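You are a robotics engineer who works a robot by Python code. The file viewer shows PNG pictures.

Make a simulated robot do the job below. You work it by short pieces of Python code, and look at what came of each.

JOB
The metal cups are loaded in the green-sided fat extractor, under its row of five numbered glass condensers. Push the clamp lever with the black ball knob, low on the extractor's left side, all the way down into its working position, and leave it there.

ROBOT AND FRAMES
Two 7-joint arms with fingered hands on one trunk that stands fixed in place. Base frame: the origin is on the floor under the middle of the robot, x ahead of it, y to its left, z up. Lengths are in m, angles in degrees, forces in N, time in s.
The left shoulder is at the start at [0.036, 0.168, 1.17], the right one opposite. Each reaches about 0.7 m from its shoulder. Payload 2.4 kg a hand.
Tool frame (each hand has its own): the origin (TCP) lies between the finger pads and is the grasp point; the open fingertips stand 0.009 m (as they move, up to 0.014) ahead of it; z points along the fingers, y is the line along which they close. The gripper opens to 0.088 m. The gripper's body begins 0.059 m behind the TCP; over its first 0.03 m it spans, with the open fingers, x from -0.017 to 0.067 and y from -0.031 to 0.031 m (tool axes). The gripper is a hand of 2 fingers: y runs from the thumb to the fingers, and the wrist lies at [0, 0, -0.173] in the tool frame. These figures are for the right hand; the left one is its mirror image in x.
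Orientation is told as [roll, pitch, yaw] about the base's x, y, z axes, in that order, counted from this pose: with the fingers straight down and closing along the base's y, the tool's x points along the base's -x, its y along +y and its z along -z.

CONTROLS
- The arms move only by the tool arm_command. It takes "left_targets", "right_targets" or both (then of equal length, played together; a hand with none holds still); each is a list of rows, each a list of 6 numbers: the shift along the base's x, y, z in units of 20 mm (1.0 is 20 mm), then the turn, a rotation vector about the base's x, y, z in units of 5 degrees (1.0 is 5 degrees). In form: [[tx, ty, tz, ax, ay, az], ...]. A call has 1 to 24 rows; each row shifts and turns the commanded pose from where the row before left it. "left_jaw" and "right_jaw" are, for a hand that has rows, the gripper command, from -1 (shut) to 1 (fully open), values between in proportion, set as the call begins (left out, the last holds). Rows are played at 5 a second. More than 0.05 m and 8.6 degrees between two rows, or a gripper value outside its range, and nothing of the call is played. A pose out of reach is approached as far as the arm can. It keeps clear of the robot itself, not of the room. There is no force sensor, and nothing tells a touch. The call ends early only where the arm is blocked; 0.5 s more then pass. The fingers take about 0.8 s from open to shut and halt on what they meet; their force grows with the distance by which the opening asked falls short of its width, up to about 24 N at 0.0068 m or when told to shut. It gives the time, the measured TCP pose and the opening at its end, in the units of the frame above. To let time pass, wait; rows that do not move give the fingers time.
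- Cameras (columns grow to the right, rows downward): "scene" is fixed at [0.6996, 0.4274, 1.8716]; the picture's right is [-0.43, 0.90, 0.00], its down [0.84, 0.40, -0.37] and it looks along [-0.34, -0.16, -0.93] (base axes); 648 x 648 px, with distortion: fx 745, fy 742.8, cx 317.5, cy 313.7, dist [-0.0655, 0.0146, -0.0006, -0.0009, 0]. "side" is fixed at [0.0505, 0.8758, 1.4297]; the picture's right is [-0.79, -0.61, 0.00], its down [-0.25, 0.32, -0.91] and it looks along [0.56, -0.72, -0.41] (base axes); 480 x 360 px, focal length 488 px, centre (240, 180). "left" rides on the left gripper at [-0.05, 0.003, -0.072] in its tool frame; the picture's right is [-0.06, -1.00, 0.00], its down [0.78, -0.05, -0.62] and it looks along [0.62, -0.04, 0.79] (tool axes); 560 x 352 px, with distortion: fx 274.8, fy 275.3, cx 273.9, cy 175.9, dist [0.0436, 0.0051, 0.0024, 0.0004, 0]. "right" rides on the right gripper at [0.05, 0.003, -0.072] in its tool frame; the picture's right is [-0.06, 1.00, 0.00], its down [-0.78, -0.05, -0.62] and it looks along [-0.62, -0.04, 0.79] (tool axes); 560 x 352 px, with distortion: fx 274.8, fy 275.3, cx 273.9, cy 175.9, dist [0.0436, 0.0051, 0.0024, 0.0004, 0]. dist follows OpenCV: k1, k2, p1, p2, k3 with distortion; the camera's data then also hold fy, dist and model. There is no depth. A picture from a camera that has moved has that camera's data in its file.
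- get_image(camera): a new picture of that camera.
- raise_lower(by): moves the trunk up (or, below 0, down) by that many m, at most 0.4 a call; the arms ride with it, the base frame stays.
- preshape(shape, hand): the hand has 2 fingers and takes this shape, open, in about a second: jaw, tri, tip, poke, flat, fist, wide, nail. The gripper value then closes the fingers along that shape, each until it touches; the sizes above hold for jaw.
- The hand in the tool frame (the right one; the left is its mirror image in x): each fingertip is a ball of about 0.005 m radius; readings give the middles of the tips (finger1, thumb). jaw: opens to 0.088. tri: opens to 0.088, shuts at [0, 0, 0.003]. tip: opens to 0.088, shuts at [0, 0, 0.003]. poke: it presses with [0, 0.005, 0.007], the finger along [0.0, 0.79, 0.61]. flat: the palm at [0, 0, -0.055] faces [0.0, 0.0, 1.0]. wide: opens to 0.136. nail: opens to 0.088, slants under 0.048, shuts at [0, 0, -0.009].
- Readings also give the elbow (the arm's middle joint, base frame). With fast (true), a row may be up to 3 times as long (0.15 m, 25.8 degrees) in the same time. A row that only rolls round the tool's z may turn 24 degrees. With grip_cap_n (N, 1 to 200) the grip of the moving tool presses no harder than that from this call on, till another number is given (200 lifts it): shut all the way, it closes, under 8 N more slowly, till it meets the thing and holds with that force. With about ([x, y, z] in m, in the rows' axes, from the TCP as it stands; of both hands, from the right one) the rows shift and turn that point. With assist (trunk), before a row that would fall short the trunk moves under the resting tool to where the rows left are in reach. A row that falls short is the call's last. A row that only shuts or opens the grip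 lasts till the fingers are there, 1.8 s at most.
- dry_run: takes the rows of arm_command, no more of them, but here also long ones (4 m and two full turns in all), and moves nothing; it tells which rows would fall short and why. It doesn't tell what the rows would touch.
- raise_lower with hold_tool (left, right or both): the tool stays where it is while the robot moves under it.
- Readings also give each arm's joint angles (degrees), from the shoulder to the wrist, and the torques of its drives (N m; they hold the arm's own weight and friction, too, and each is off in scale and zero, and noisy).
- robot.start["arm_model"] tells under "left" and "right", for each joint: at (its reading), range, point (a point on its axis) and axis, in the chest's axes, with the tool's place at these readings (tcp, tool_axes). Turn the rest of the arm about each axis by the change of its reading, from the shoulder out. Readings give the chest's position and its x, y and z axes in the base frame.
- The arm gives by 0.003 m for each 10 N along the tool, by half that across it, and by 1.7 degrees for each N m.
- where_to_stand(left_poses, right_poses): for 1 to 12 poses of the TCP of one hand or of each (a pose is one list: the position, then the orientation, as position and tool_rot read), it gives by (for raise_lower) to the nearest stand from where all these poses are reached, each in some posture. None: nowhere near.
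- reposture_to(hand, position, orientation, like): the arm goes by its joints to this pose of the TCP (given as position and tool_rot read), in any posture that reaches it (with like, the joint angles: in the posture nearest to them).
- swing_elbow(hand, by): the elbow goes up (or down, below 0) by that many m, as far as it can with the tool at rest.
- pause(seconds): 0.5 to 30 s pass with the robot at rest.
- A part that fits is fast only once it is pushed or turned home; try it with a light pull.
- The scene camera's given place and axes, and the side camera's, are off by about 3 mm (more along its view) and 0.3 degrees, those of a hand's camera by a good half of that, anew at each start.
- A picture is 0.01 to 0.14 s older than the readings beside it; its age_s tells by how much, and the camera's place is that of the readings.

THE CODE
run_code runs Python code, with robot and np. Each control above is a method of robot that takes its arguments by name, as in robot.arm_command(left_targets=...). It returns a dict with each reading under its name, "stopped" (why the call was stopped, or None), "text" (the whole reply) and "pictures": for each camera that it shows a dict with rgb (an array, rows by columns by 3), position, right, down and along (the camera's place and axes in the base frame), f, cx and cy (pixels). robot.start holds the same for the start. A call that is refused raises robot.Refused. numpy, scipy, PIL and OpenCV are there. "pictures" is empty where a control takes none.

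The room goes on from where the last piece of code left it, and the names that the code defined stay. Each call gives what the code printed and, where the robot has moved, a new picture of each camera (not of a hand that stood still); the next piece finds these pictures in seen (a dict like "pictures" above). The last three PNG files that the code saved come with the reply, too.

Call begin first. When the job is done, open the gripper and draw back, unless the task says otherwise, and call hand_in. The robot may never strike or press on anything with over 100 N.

Request:
begin()

```text
The code runs in /workdir/runs/start0.
time_s: 0.0
left_position: [0.295, 0.3225, 1.2477]
left_tool_rot: [0.1, 0.1, 0.0]
left_opening: 0.0877
left_shape: jaw
left_fingertips: [[-0.0003, 0.0492, 0.0029], [0.0008, -0.0496, 0.0032]]
left_joint angles: [170.1, 63.1, -133.0, 95.6, -57.7, 115.4, -62.6]
left_joint torques: [2.68, -7.3, 1.76, -0.54, 0.13, 0.13, 0.0]
left_elbow: [0.0876, 0.402, 1.301]
right_position: [0.3944, 0.0183, 1.2565]
right_tool_rot: [0.0, 0.1, 0.0]
right_opening: 0.0879
right_shape: jaw
right_fingertips: [[0.0004, 0.049, 0.0036], [-0.0001, -0.0493, 0.0026]]
right_joint angles: [124.8, 5.9, -80.3, 60.3, 112.7, -115.1, -27.7]
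right_joint torques: [8.31, 1.85, 2.46, -1.06, 0.07, -0.04, -0.06]
right_elbow: [0.2683, -0.1691, 1.3127]
trunk travel left (down, up): [-0.4, 0.45]
chest position: [0.0189, 0.0012, 1.172]
chest axes: [[0.9978, 0.0001, -0.0663], [-0.0002, 1.0, -0.0015], [0.0663, 0.0015, 0.9978]]
at 0 s; pictures: scene, right, left, side
```

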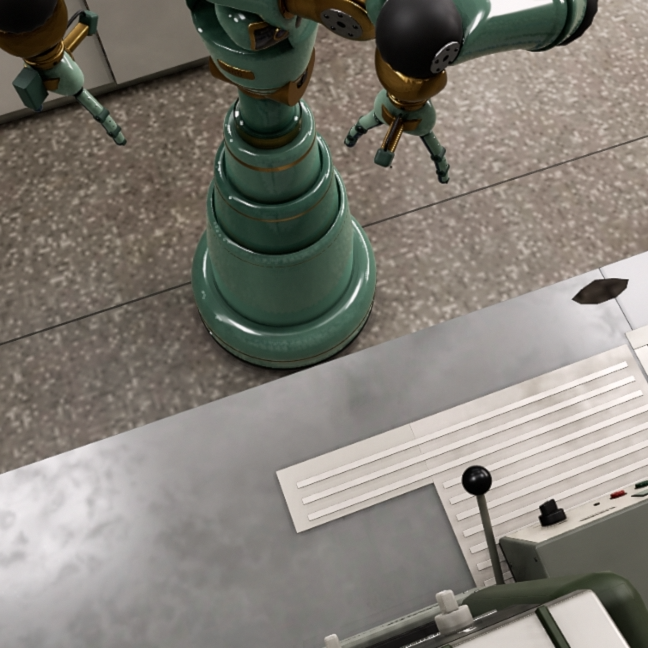

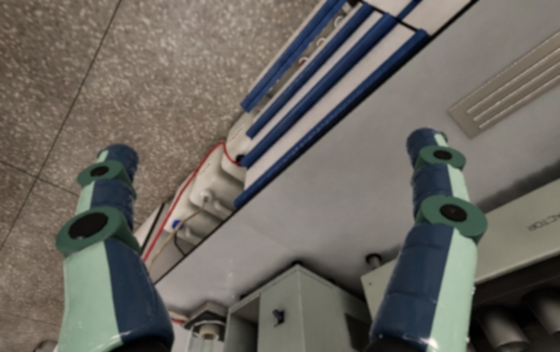

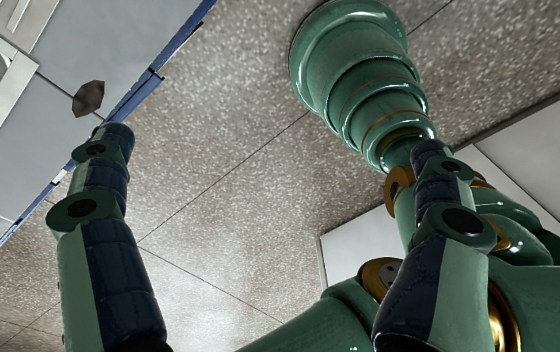

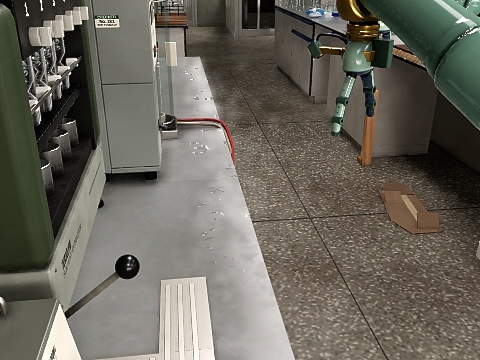

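```python
import cv2, json
from PIL import Image
S=robot.start
print(S.keys())
for k,p in S['pictures'].items():
    print(k,{a:(b if a!='rgb' else b.shape) for a,b in p.items()})
print(S['arm_model'])
print(S['text'])
def save(p,name,scale=2,box=None):
    im=Image.fromarray(p['rgb'])
    if box: im=im.crop(box)
    im=im.resize((int(im.width*scale),int(im.height*scale)),Image.LANCZOS); im.save(name)
save(S['pictures']['scene'],'a.png',4,(400,420,648,648))
save(S['pictures']['side'],'b.png',3)
```

```text
dict_keys(['stopped', 'text', 'time_s', 'left_position', 'left_tool_rot', 'left_opening', 'left_shape', 'left_fingertips', 'left_joint angles', 'left_joint torques', 'left_elbow', 'right_position', 'right_tool_rot', 'right_opening', 'right_shape', 'right_fingertips', 'right_joint angles', 'right_joint torques', 'right_elbow', 'trunk travel left (down, up)', 'chest position', 'chest axes', 'pictures', 'arm_model'])
scene {'position': array([0.6996, 0.4274, 1.8716]), 'right': array([-0.4293,  0.9032,  0.    ]), 'down': array([ 0.8387,  0.3986, -0.371 ]), 'along': array([-0.3351, -0.1593, -0.9286]), 'f': 745.0, 'cx': 317.5, 'cy': 313.7, 'fy': 742.8, 'dist': array([-0.0655,  0.0146, -0.0006, -0.0009,  0.    ]), 'model': 'radial', 'age_s': 0.026, 'rgb': (648, 648, 3)}
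right {'position': array([0.3455, 0.0202, 1.3302]), 'right': array([ 0.0628,  0.998 , -0.0032]), 'down': array([ 0.7847, -0.0474,  0.618 ]), 'along': array([ 0.6167, -0.0413, -0.7862]), 'f': 274.8, 'cx': 273.9, 'cy': 175.9, 'fy': 275.3, 'dist': array([0.0436, 0.0051, 0.0024, 0.0004, 0.    ]), 'model': 'radial', 'age_s': 0.041, 'rgb': (352, 560, 3)}
left {'position': array([0.3465, 0.3251, 1.3198]), 'right': array([ 6.20e-02, -9.98e-01,  8.00e-04]), 'down': array([-0.7824, -0.0482,  0.621 ]), 'along': array([-0.6198, -0.0391, -0.7838]), 'f': 274.8, 'cx': 273.9, 'cy': 175.9, 'fy': 275.3, 'dist': array([0.0436, 0.0051, 0.0024, 0.0004, 0.    ]), 'model': 'radial', 'age_s': 0.045, 'rgb': (352, 560, 3)}
side {'position': array([0.0505, 0.8758, 1.4297]), 'right': array([-0.7922, -0.6103,  0.    ]), 'down': array([-0.249 ,  0.3233, -0.913 ]), 'along': array([ 0.5572, -0.7232, -0.4081]), 'f': 487.9, 'cx': 240.0, 'cy': 180.0, 'age_s': 0.044, 'rgb': (360, 480, 3)}
{'left': {'at': [170.08, 63.14, -132.99, 95.6, -57.7, 115.41, -62.58], 'range': [[-66.0, 170.0], [-23.0, 147.0], [-147.0, 147.0], [2.0, 144.0], [-164.0, 164.0], [-115.0, 115.0], [-172.0, 172.0]], 'point': [[0.0164, 0.1019, 0.0004], [0.0164, 0.166, 0.0005], [0.0226, 0.2383, 0.0367], [0.0586, 0.398, 0.1357], [0.1244, 0.3882, 0.1878], [0.2553, 0.3175, 0.2694], [0.259, 0.3176, 0.2145]], 'axis': [[0.0001, -1.0, -0.0015], [-0.9856, -0.0004, 0.1693], [-0.0764, -0.8915, -0.4466], [0.6178, 0.3092, -0.723], [-0.7714, 0.4166, -0.4811], [0.4589, 0.8879, 0.0329], [-0.0671, -0.0023, 0.9977]], 'slides': [False, False, False, False, False, False, False], 'tcp': [0.2669, 0.3179, 0.0967], 'tool_axes': [[-0.9977, -0.0005, -0.0671], [-0.0007, 1.0, 0.0022], [0.0671, 0.0023, -0.9977]]}, 'right': {'at': [124.83, 5.88, -80.33, 60.32, 112.7, -115.15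, -27.73], 'range': [[-66.0, 170.0], [-23.0, 147.0], [-147.0, 147.0], [2.0, 144.0], [-164.0, 164.0], [-115.0, 115.0], [-172.0, 172.0]], 'point': [[0.0164, -0.1055, 0.0001], [0.0164, -0.1696, 0.0], [0.0825, -0.178, 0.0462], [0.2364, -0.1706, 0.1596], [0.2873, -0.1224, 0.2068], [0.3537, 0.0134, 0.2838], [0.3575, 0.0135, 0.2289]], 'axis': [[0.0001, -1.0, -0.0015], [0.5737, 0.0013, -0.8191], [0.8148, -0.1032, 0.5705], [-0.5796, -0.1684, 0.7973], [0.3915, 0.8006, 0.4536], [0.883, -0.4655, 0.0596], [0.068, 0.0012, -0.9977]], 'slides': [False, False, False, False, False, False, False], 'tcp': [0.3655, 0.0137, 0.1111], 'tool_axes': [[-0.9977, 0.0002, -0.068], [0.0001, 1.0, 0.0012], [0.068, 0.0012, -0.9977]]}}
time_s: 0.0
left_position: [0.295, 0.3225, 1.2477]
left_tool_rot: [0.1, 0.1, 0.0]
left_opening: 0.0877
left_shape: jaw
left_fingertips: [[-0.0003, 0.0492, 0.0029], [0.0008, -0.0496, 0.0032]]
left_joint angles: [170.1, 63.1, -133.0, 95.6, -57.7, 115.4, -62.6]
left_joint torques: [2.68, -7.3, 1.76, -0.54, 0.13, 0.13, 0.0]
left_elbow: [0.0876, 0.402, 1.301]
right_position: [0.3944, 0.0183, 1.2565]
right_tool_rot: [0.0, 0.1, 0.0]
right_opening: 0.0879
right_shape: jaw
right_fingertips: [[0.0004, 0.049, 0.0036], [-0.0001, -0.0493, 0.0026]]
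right_joint angles: [124.8, 5.9, -80.3, 60.3, 112.7, -115.1, -27.7]
right_joint torques: [8.31, 1.85, 2.46, -1.06, 0.07, -0.04, -0.06]
right_elbow: [0.2683, -0.1691, 1.3127]
trunk travel left (down, up): [-0.4, 0.45]
chest position: [0.0189, 0.0012, 1.172]
chest axes: [[0.9978, 0.0001, -0.0663], [-0.0002, 1.0, -0.0015], [0.0663, 0.0015, 0.9978]]
at 0 s; pictures: a.png, b.png
```

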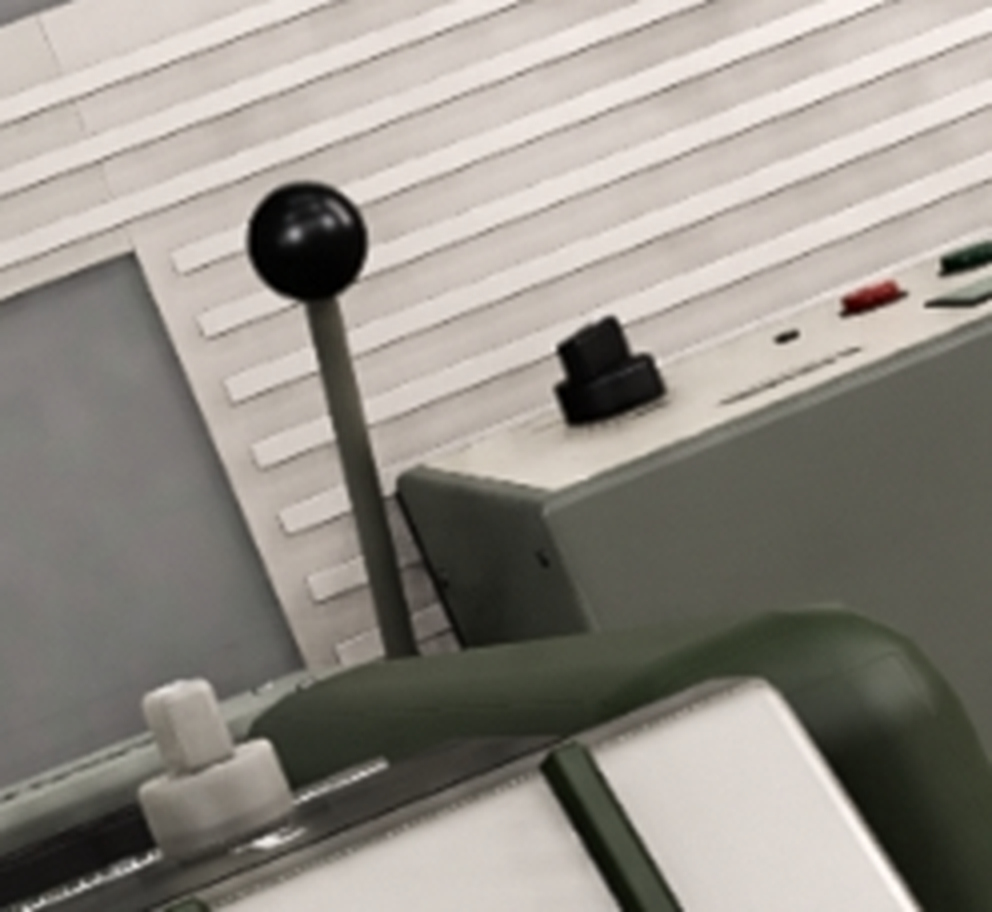

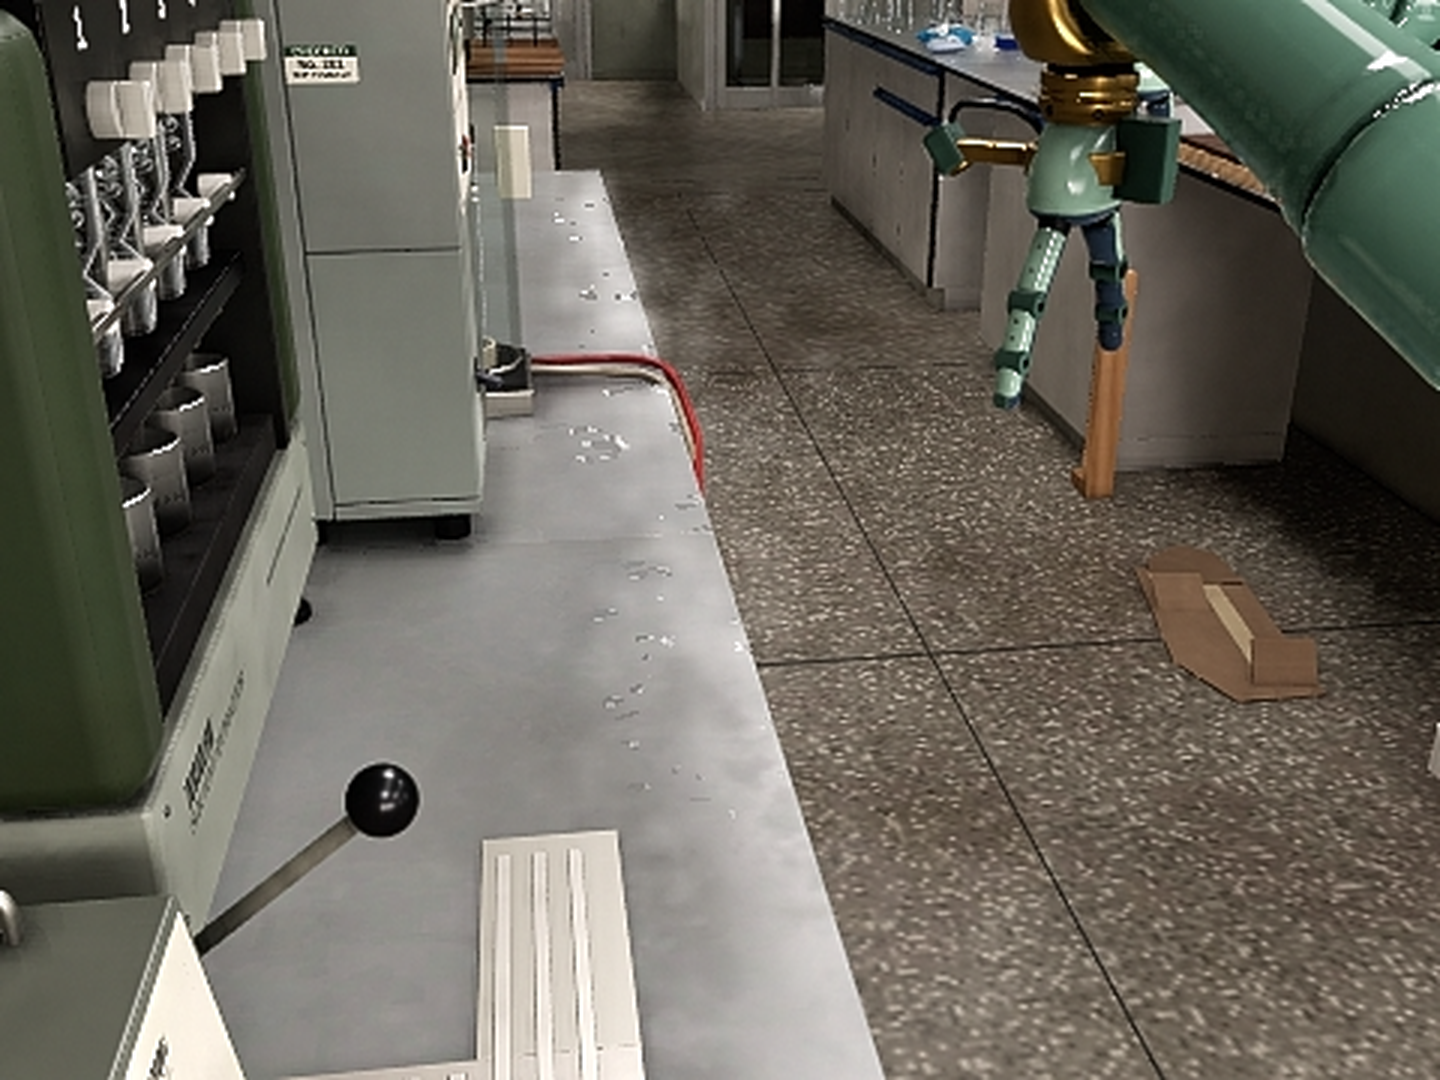

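```python
def ray(p,u,v):
    K=np.array([[p['f'],0,p['cx']],[0,p.get('fy',p['f']),p['cy']],[0,0,1.]])
    d=np.array(p.get('dist',np.zeros(5)),float)
    x,y=cv2.undistortPoints(np.array([[[u,v]]],float),K,d)[0,0]
    r=x*np.array(p['right'])+y*np.array(p['down'])+np.array(p['along'])
    return np.array(p['position']),r/np.linalg.norm(r)
def proj(p,X):
    X=np.atleast_2d(X)-np.array(p['position'])
    c=np.stack([X@p['right'],X@p['down'],X@p['along']],1)
    K=np.array([[p['f'],0,p['cx']],[0,p.get('fy',p['f']),p['cy']],[0,0,1.]])
    d=np.array(p.get('dist',np.zeros(5)),float)
    return cv2.projectPoints(c,np.zeros(3),np.zeros(3),K,d)[0][:,0]
def tri(rays):
    A=np.zeros((3,3));b=np.zeros(3)
    for o,r in rays:
        M=np.eye(3)-np.outer(r,r);A+=M;b+=M@o
    X=np.linalg.solve(A,b)
    return X,[float(np.linalg.norm(np.cross(X-o,r))) for o,r in rays]
def onplane(p,u,v,ax,val):
    o,r=ray(p,u,v);t=(val-o[ax])/r[ax];return o+t*r
P0=S['pictures'];sc=P0['scene'];sd=P0['side']
B,e=tri([ray(sc,400+307.5/4-.5,420+241/4-.5),ray(sd,382/3-.5,800/3-.5)]);print(B,e)
print('radius',np.linalg.norm(B-sc['position'])*15/745, np.linalg.norm(B-sd['position'])*12.3/488)
# rod planes
def planen(p,a,b):
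    n=np.cross(ray(p,*a)[1],ray(p,*b)[1]);return n/np.linalg.norm(n)
n1=planen(sc,(400+320/4-.5,420+305/4-.5),(400+400/4-.5,420+655/4-.5))
n2=planen(sd,(350/3-.5,828/3-.5),(200/3-.5,943/3-.5))
d=np.cross(n1,n2);d/=np.linalg.norm(d);print('rod dir',d)
# mat corners
print(tri([ray(sc,276.5,471.5),ray(sd,616/3,831/3)]))
print(tri([ray(sc,297.5,532.5),ray(sd,482/3,840/3)]))
print(tri([ray(sc,433,483),ray(sd,477/3,1060/3)]))
print('ctl box top corner',tri([ray(sc,400+547/4,420+503/4),ray(sd,174/3,900/3)]))
```

```text
[0.50820659 0.52919319 1.05506172] [0.0017067595290195627, 0.0017067595290193517]
radius 0.017009884637543268 0.017279353476362693
rod dir [-0.5591422  -0.55810491  0.61308964]
(array([0.57051114, 0.30671586, 0.88554375]), [0.001049943662696688, 0.0010499436626967627])
(array([0.62916988, 0.36615158, 0.88675107]), [0.001061198473152699, 0.001061198473152213])
(array([0.49592031, 0.49879931, 0.88579424]), [0.0005874129577026615, 0.0005874129577029268])
ctl box top corner (array([0.54211956, 0.61664069, 1.03638968]), [0.0006650373289051393, 0.0006650373289050602])
at 0 s; pictures: none, as the robot has not moved
```

```python
from scipy.spatial.transform import Rotation as Rot
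R0=np.diag([-1.,1,-1])
def Rof(rpy): return Rot.from_euler('xyz',rpy,degrees=True)
cur=dict(S)
def rows_to(p0,r0,p1,r1,step=0.02,astep=5):
    dp=np.array(p1)-np.array(p0); rv=(Rof(r1)*Rof(r0).inv()).as_rotvec(degrees=True)
    n=int(max(1,np.ceil(np.linalg.norm(dp)/step),np.ceil(np.linalg.norm(rv)/astep)))
    return [list(np.r_[dp/n/0.02,rv/n/5])]*n
rows=rows_to(S['left_position'],S['left_tool_rot'],[0.38,0.40,1.19],[0,-70,45])
print(len(rows))
print(robot.dry_run(left_targets=rows)['text'])
for pit in (-20,-45,-60,-75):
    print(pit,robot.where_to_stand(left_poses=[[0.38,0.40,1.19,0,pit,45],[0.508,0.529,1.055,0,pit,45],[0.48,0.50,0.93,0,pit,45]])['text'])
```

```text
17
every row is in reach
left fingertips at the last pose, as now bent (base frame): [[0.347, 0.435, 1.19], [0.417, 0.365, 1.19]]
-20 by: None
-45 by: -0.1
-60 by: -0.1
-75 by: -0.1
at 0 s; pictures: scene, side
```

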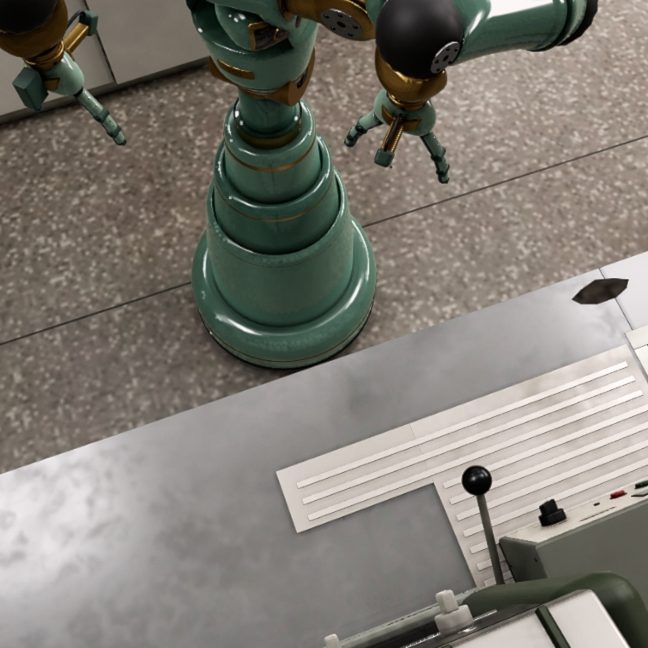

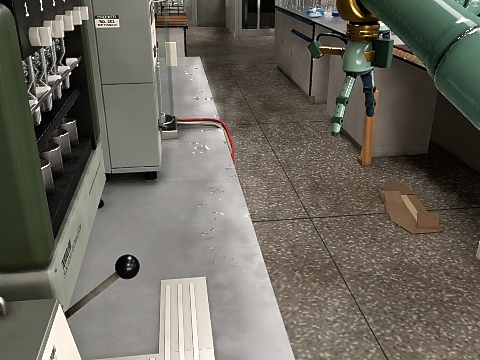

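```python
def show(r):
    global cur
    cur=r
    for k in ['stopped','time_s','left_position','left_tool_rot','left_opening','left_joint angles','left_joint torques','left_elbow','chest position']:
        print(k,r.get(k))
def goto(p,rpy,step=0.02,astep=5,**kw):
    rows=rows_to(cur['left_position'],cur['left_tool_rot'],p,rpy,step,astep)
    while rows:
        r=robot.arm_command(left_targets=rows[:24],**kw);rows=rows[24:]
        if r['stopped']: break
    show(r);return r
r=goto([0.38,0.40,1.19],[0,-70,45])
```

```text
stopped None
time_s 4.5
left_position [0.3791, 0.3987, 1.1911]
left_tool_rot [0.5, -69.8, 44.3]
left_opening 0.0877
left_joint angles [143.2, 86.8, -120.7, 131.5, -146.0, 94.6, -11.7]
left_joint torques [2.59, -5.57, 2.27, 0.01, -0.06, 0.13, -0.04]
left_elbow [0.0709, 0.4383, 1.1915]
chest position [0.0189, 0.002, 1.1712]
at 4 s; pictures: scene, left, side
```

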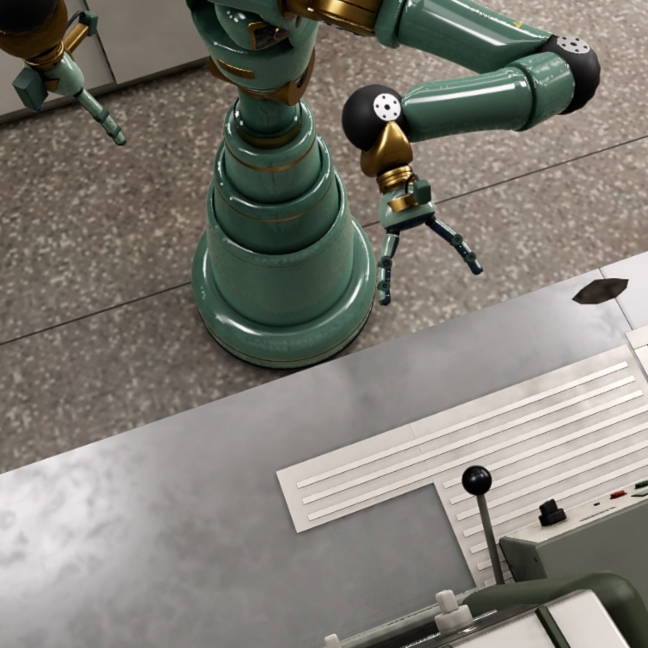

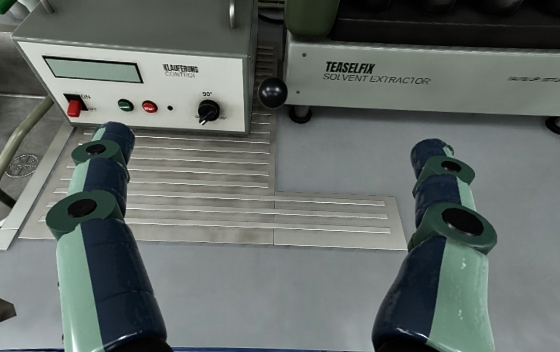

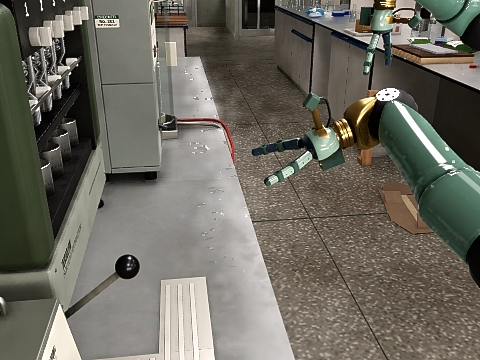

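```python
V1=seen['left']
save(V1,'a.png',5,(200,20,360,160))
r=goto([0.445,0.505,1.17],[0,-70,45])
V2=robot.get_image(camera='left')['pictures']['left']
save(V2,'b.png',3)
```

```text
stopped None
time_s 6.3
left_position [0.4462, 0.5051, 1.1696]
left_tool_rot [0.1, -70.2, 44.7]
left_opening 0.0877
left_joint angles [134.6, 84.4, -121.7, 102.3, -149.0, 67.1, -18.3]
left_joint torques [2.97, -6.2, 2.6, 0.4, -0.07, 0.13, 0.0]
left_elbow [0.0808, 0.4376, 1.1929]
chest position [0.0192, 0.0023, 1.1712]
at 6 s; pictures: scene, left, side, a.png, b.png
```

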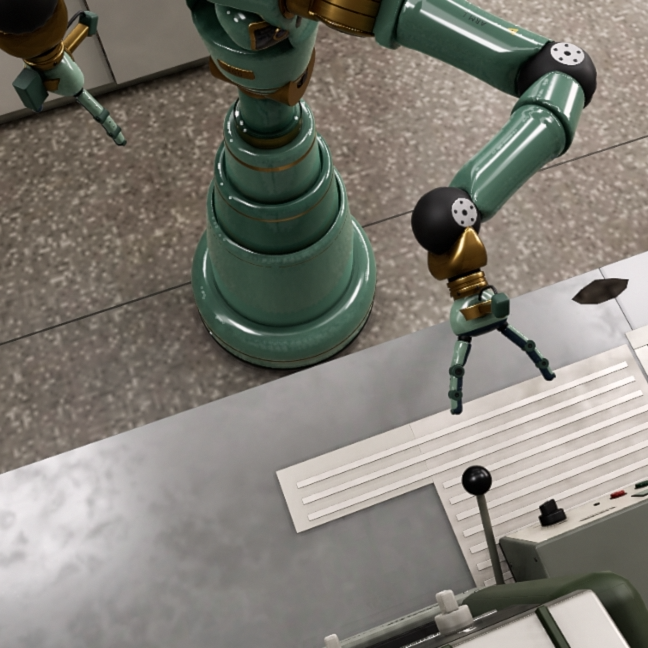

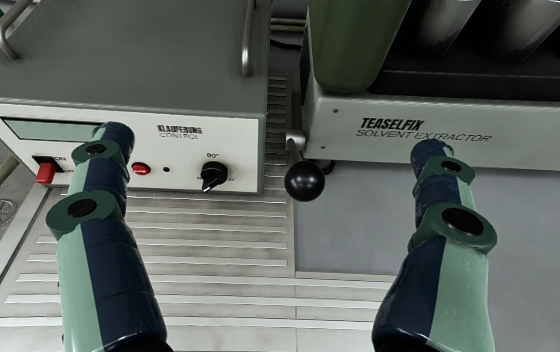

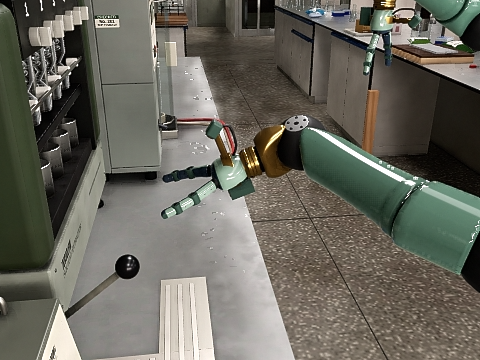

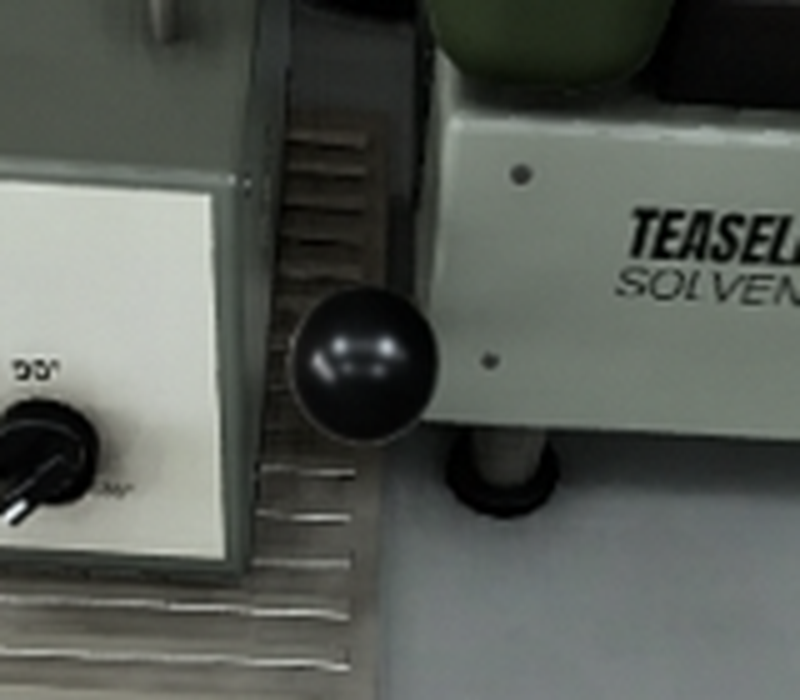

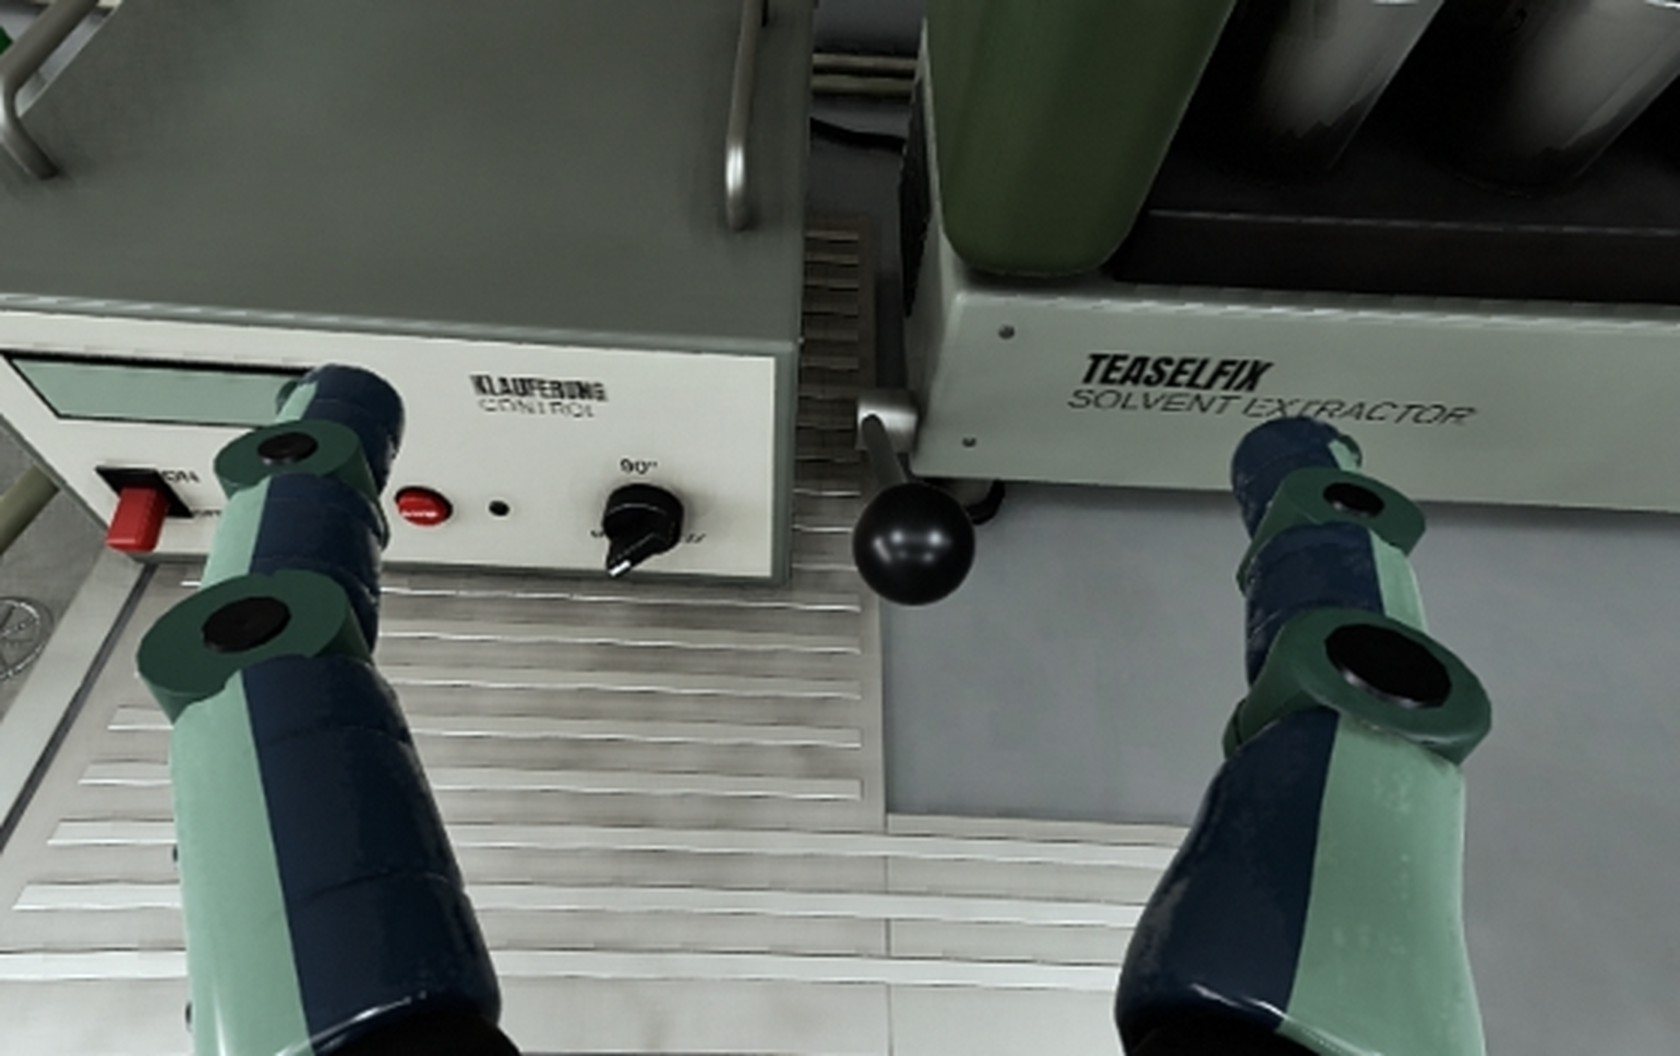

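```python
bv1=(200+365/5-.5,20+365/5-.5); bv2=(914/3-.5,543/3-.5)
B,e=tri([ray(sc,400+307.5/4-.5,420+241/4-.5),ray(sd,382/3-.5,800/3-.5),ray(V1,*bv1),ray(V2,*bv2)]);print(B,e)
print(tri([ray(V1,*bv1),ray(V2,*bv2)]))
# hub: ray through hub middle at the rod vs rod line
o,rr=ray(V2,872/3-.5,417/3-.5)
Pv,e=tri([(o,rr),(B,d)]);print('pivot',Pv,e,np.linalg.norm(Pv-B))
# table lines for yaw
a=onplane(V2,300/3,900/3,2,0.888);
a=onplane(sc,276.5,471.5,2,0.886);b=onplane(sc,626,346,2,0.886);print(np.degrees(np.arctan2(*(b-a)[[1,0]])))
# screws on extractor front
print(tri([ray(V1,200+521/5-.5,20+174/5-.5),ray(V2,1007/3-.5,331/3-.5),ray(sd,167/3-.5,811/3-.5)]))
print(tri([ray(V1,200+490/5-.5,20+361/5-.5),ray(V2,969/3-.5,441/3-.5)]))
print('box low corner',tri([ray(V1,200+243/5-.5,20+575/5-.5),ray(V2,786/3-.5,585/3-.5),ray(sc,400+405/4-.5,420+472/4-.5)]))
print('dial',tri([ray(V2,620/3-.5,568/3-.5),ray(sc,400+585/4-.5,420+330/4-.5)]))
save(V2,'a.png',8,(260,110,340,210))
```

```text
[0.50926447 0.52851868 1.05526335] [0.002112893903546043, 0.001856483981050315, 0.0010146148712370637, 0.0006725858594777979]
(array([0.5105252 , 0.52855168, 1.05460901]), [0.00016260370326998455, 0.0001626037032700256])
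pivot [0.59425215 0.61273579 0.96264403] [0.0004709750189510183, 0.0004709750189507905] 0.15130685707361283
135.0249055780708
(array([0.61576271, 0.574652  , 1.02863832]), [0.00013203797564846913, 0.0001847823140878677, 0.0002610596568698022])
(array([0.61602606, 0.57502621, 0.96366272]), [3.95744729886315e-05, 3.95744729886672e-05])
box low corner (array([0.52913648, 0.59737715, 0.91045131]), [0.001679887885040064, 0.0013393483643180575, 0.0027558293384247513])
dial (array([0.47179033, 0.62842603, 0.9536638 ]), [0.001407533414421607, 0.0014075334144217338])
at 6 s; pictures: a.png
```

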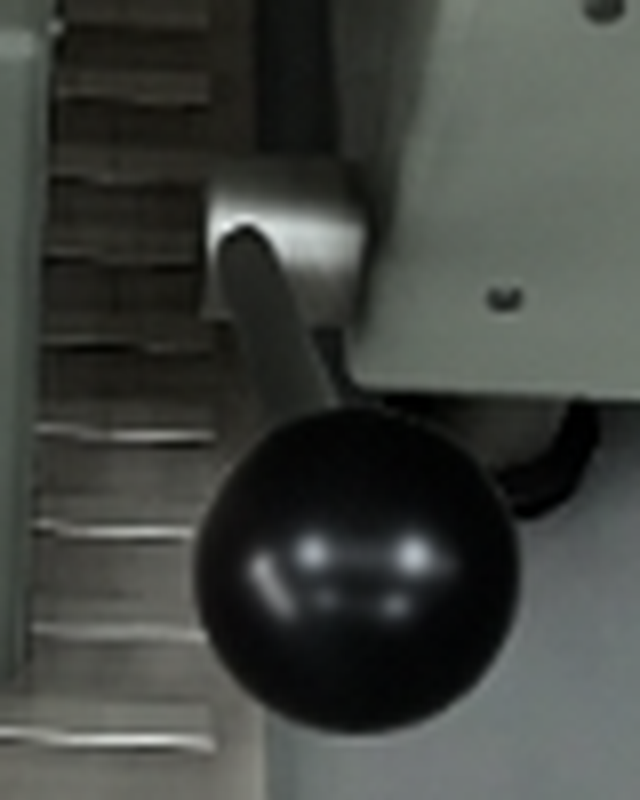

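```python
r=goto([0.505,0.555,1.17],[0,-60,45])
V3=robot.get_image(camera='left')['pictures']['left']
print(proj(V3,Pv),proj(V3,B))
u,v=proj(V3,Pv)[0].astype(int)
box=(u-50,v-40,u+50,v+150);print(box)
save(V3,'a.png',6,box)
```

```text
stopped None
time_s 7.6
left_position [0.5037, 0.5553, 1.1708]
left_tool_rot [-0.5, -60.0, 45.6]
left_opening 0.0877
left_joint angles [127.6, 67.6, -120.6, 67.8, -125.4, 54.2, -33.7]
left_joint torques [4.51, -5.07, 2.12, 0.04, -0.09, -0.01, -0.01]
left_elbow [0.1455, 0.4105, 1.2316]
chest position [0.0204, 0.0016, 1.1727]
[[288.12489331 155.50226298]] [[298.76588669 253.39700762]]
(np.int64(238), np.int64(115), np.int64(338), np.int64(305))
at 8 s; pictures: scene, left, side, a.png
```

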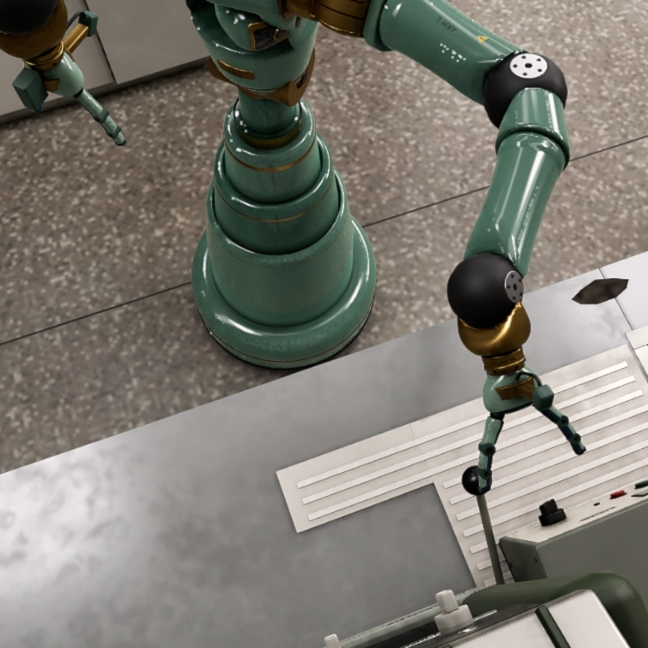

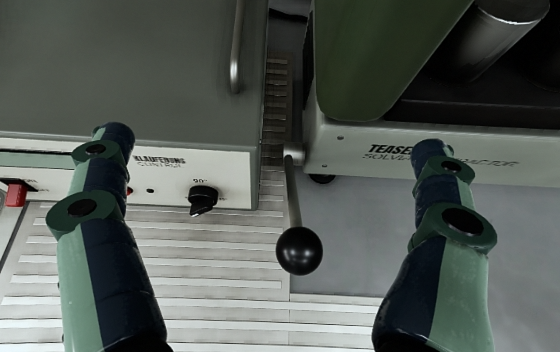

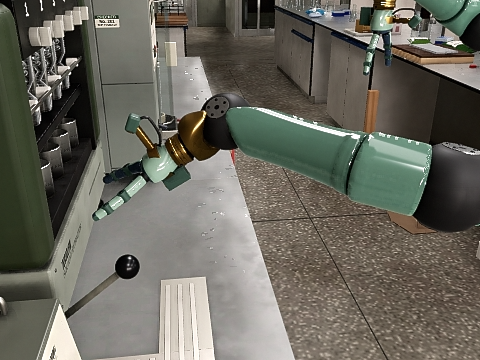

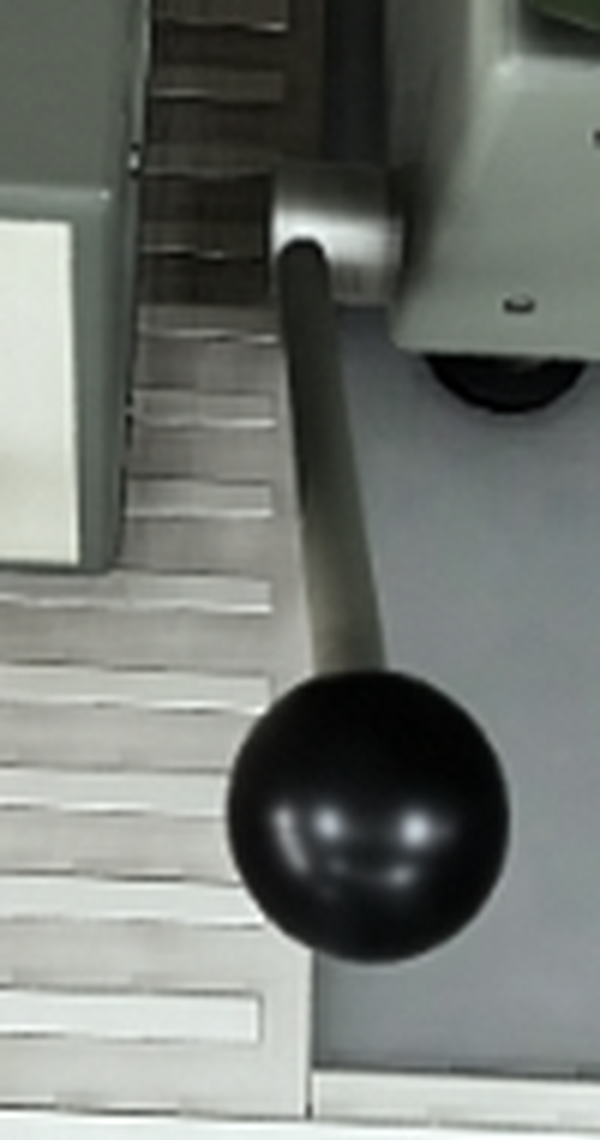

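```python
h3=(238+300/6-.5,115+234/6-.5); b3=(238+368/6-.5,115+816/6-.5); h2=(290.1,139.9)
print(tri([ray(V1,*bv1),ray(V2,*bv2),ray(V3,*b3)]))
B,e=tri([ray(sc,400+307.5/4-.5,420+241/4-.5),ray(sd,382/3-.5,800/3-.5),ray(V1,*bv1),ray(V2,*bv2),ray(V3,*b3)]);print(B,e)
print(tri([ray(V3,*h3),ray(V2,*h2)]))
Pv,e=tri([ray(V3,*h3),ray(V2,*h2),(B,d)]);print(Pv,e,np.linalg.norm(Pv-B))
F=np.array([1,1,0])/2**.5; Sx=np.array([-1,1,0])/2**.5
def fsz(X): return np.round([X@F,X@Sx,X[2]],4)
print(fsz(B),fsz(Pv),fsz(np.array([0.529,0.597,0.910])),fsz(np.array([0.4718,0.6284,0.9537])))
L=np.linalg.norm(Pv-B)
def ballat(a): a=np.radians(a); return Pv+L*(-np.cos(a)*F+np.sin(a)*np.array([0,0,1]))
for pit in (-30,-45,-60,-75):
    print(pit,robot.where_to_stand(left_poses=[list(ballat(a))+[0,pit,45] for a in (38,20,0,-20)])['text'])
```

```text
(array([0.51125022, 0.52940043, 1.05334344]), [0.00038061946943018435, 0.0004038597700835042, 0.00046911100828651956])
[0.50966611 0.52884118 1.05506592] [0.002635078314926178, 0.0013862180225602619, 0.0009501037045874259, 0.0005660775135016737, 0.0014348666291031308]
(array([0.60197233, 0.61860427, 0.94842865]), [0.0007054028643699642, 0.0007054028643700222])
[0.59652872 0.61497931 0.95904797] [0.0011211616732846354, 0.0020158719832794394, 0.0009442558735661625] 0.15551314892882523
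[0.7343 0.0136 1.0551] [0.8567 0.013  0.959 ] [0.7962 0.0481 0.91  ] [0.778  0.1107 0.9537]
-30 by: None
-45 by: -0.1
-60 by: -0.1
-75 by: -0.1
at 8 s; pictures: scene, side
```

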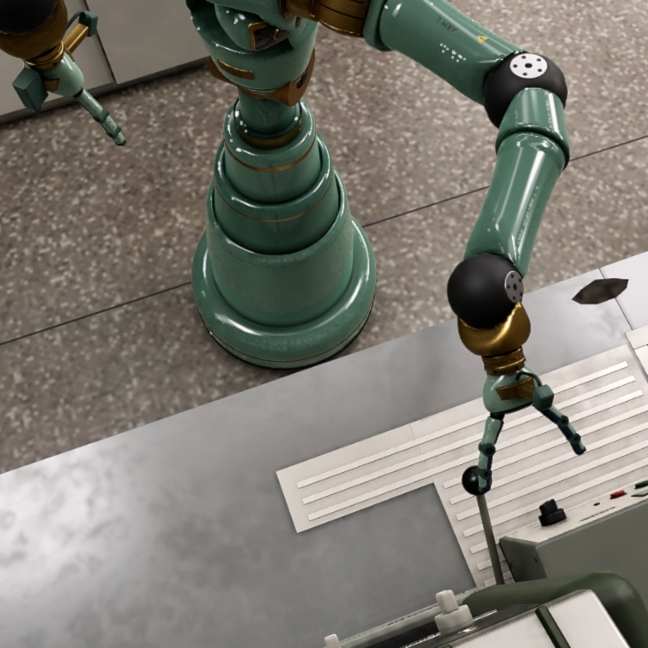

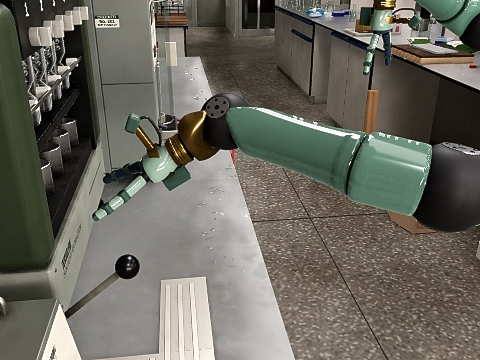

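```python
Z=np.array([0,0,1.])
def xyz(f,s,z): return f*F+s*Sx+z*Z
B=xyz(0.7352,0.0132,1.0545); Pv=xyz(0.858,0.0132,0.958); L=np.linalg.norm(B-Pv)
a0=np.degrees(np.arcsin((B-Pv)[2]/L));print(L,a0)
ORI=[0,-50,45]
Rt=Rof(ORI).as_matrix()@R0; tz=Rt[:,2];tx=Rt[:,0]
pre=B-0.09*tz+np.array([0,0,0.02])
r=goto(pre,ORI)
r=robot.raise_lower(by=-0.1,hold_tool='left');show(r)
pts=[np.array(cur['left_position']),B-0.04*tz,B]+[ballat(a) for a in np.arange(32,-22,-6)]
rows=[list(np.r_[(b-a)/0.02,0,0,0]) for a,b in zip(pts[:-1],pts[1:])]
print(robot.dry_run(left_targets=rows)['text'])
```

```text
0.15617967217278955 38.16134754823606
stopped None
time_s 9.1
left_position [0.4618, 0.4796, 1.1307]
left_tool_rot [0.2, -49.9, 45.1]
left_opening 0.0877
left_joint angles [130.0, 75.0, -119.2, 92.2, -125.6, 72.0, -24.3]
left_joint torques [3.33, -5.67, 2.45, 0.12, 0.06, 0.11, 0.0]
left_elbow [0.1161, 0.4234, 1.2167]
chest position [0.02, 0.0016, 1.1727]
stopped None
time_s 11.8
left_position [0.462, 0.4799, 1.1308]
left_tool_rot [0.2, -49.9, 45.1]
left_opening 0.0877
left_joint angles [142.9, 70.2, -113.4, 84.9, -118.5, 82.9, -36.5]
left_joint torques [3.67, -6.79, 2.16, 0.02, -0.01, 0.01, -0.02]
left_elbow [0.1349, 0.4143, 1.145]
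chest position [0.0328, 0.0024, 1.0731]
every row is in reach
left fingertips at the last pose, as now bent (base frame): [[0.458, 0.546, 0.914], [0.528, 0.476, 0.914]]
at 12 s; pictures: scene, right, left, side
```

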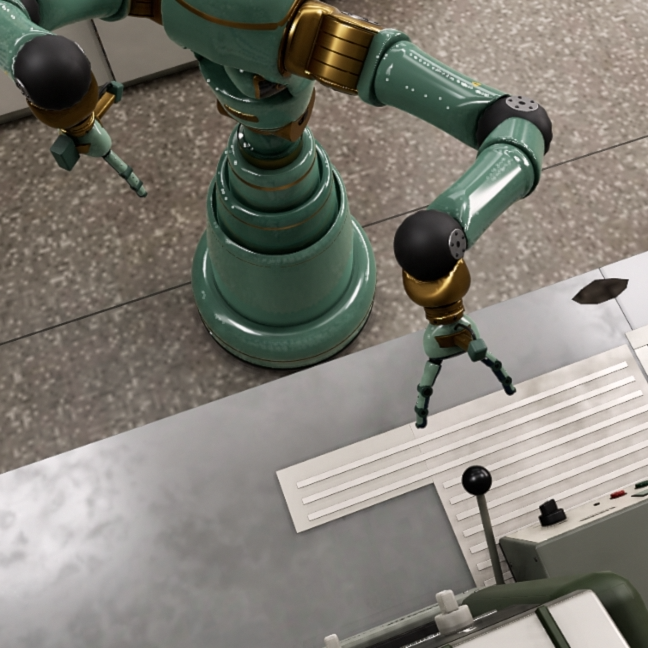

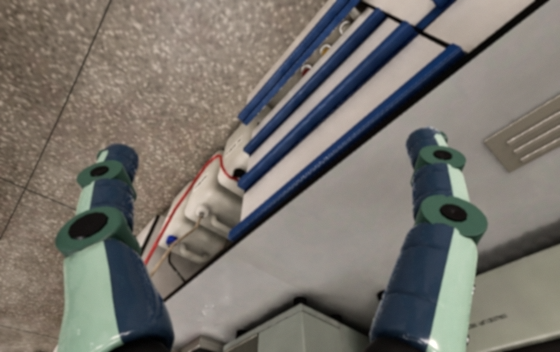

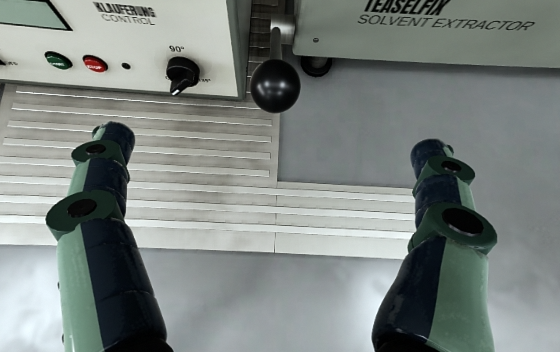

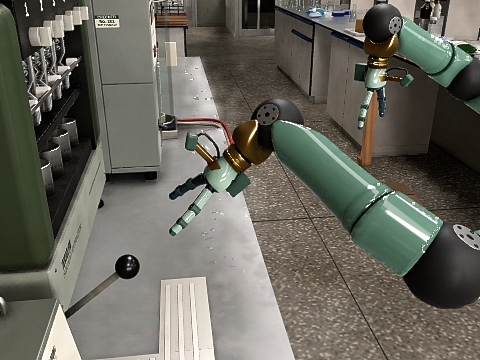

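```python
def ballfit(p,guess):
    # fit ball centre from its dark outline in a picture
    c=proj(p,guess)[0]; dist=np.linalg.norm(guess-p['position']); 
    return c,0.017/dist*p['f']
r=goto(B-0.035*tz,ORI,step=0.015)
V4=robot.get_image(camera='left')['pictures']['left']
r=goto(B+0.002*tz,ORI,step=0.008)
V5=robot.get_image(camera='left')['pictures']['left']
def overlay(p,X,name,scale=3,box=None,rad=0.017):
    im=cv2.resize(p['rgb'],None,fx=scale,fy=scale,interpolation=cv2.INTER_CUBIC)
    o=np.array(p['position']);n=(X-o)/np.linalg.norm(X-o);a=np.cross(n,Z);a/=np.linalg.norm(a);b=np.cross(n,a)
    D=np.linalg.norm(X-o);rr=rad*D/np.sqrt(D*D-rad*rad)
    pts=proj(p,np.array([X+rr*(np.cos(t)*a+np.sin(t)*b) for t in np.linspace(0,2*np.pi,36,endpoint=False)]))
    for q in pts: cv2.circle(im,tuple(((q+.5)*scale).astype(int).tolist()),1,(255,0,0),-1)
    if box: im=im[box[1]*scale:box[3]*scale,box[0]*scale:box[2]*scale]
    Image.fromarray(im).save(name)
overlay(V4,B,'a.png',2);overlay(V5,B,'b.png',2)
```

```text
stopped None
time_s 13.1
left_position [0.4924, 0.5105, 1.0792]
left_tool_rot [0.2, -49.9, 45.1]
left_opening 0.0877
left_joint angles [133.5, 69.2, -115.0, 76.8, -119.4, 70.6, -36.3]
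left_joint torques [4.26, -4.87, 2.22, 0.15, -0.1, 0.08, 0.02]
left_elbow [0.1498, 0.4071, 1.1331]
chest position [0.033, 0.0025, 1.0731]
stopped None
time_s 14.6
left_position [0.5099, 0.5315, 1.0515]
left_tool_rot [0.0, -50.3, 44.8]
left_opening 0.0877
left_joint angles [127.7, 67.0, -115.4, 68.9, -117.9, 62.6, -38.3]
left_joint torques [4.66, -4.66, 2.1, 0.23, -0.07, 0.04, 0.01]
left_elbow [0.1627, 0.4044, 1.1276]
chest position [0.033, 0.0025, 1.0731]
at 15 s; pictures: scene, left, side, a.png, b.png
```

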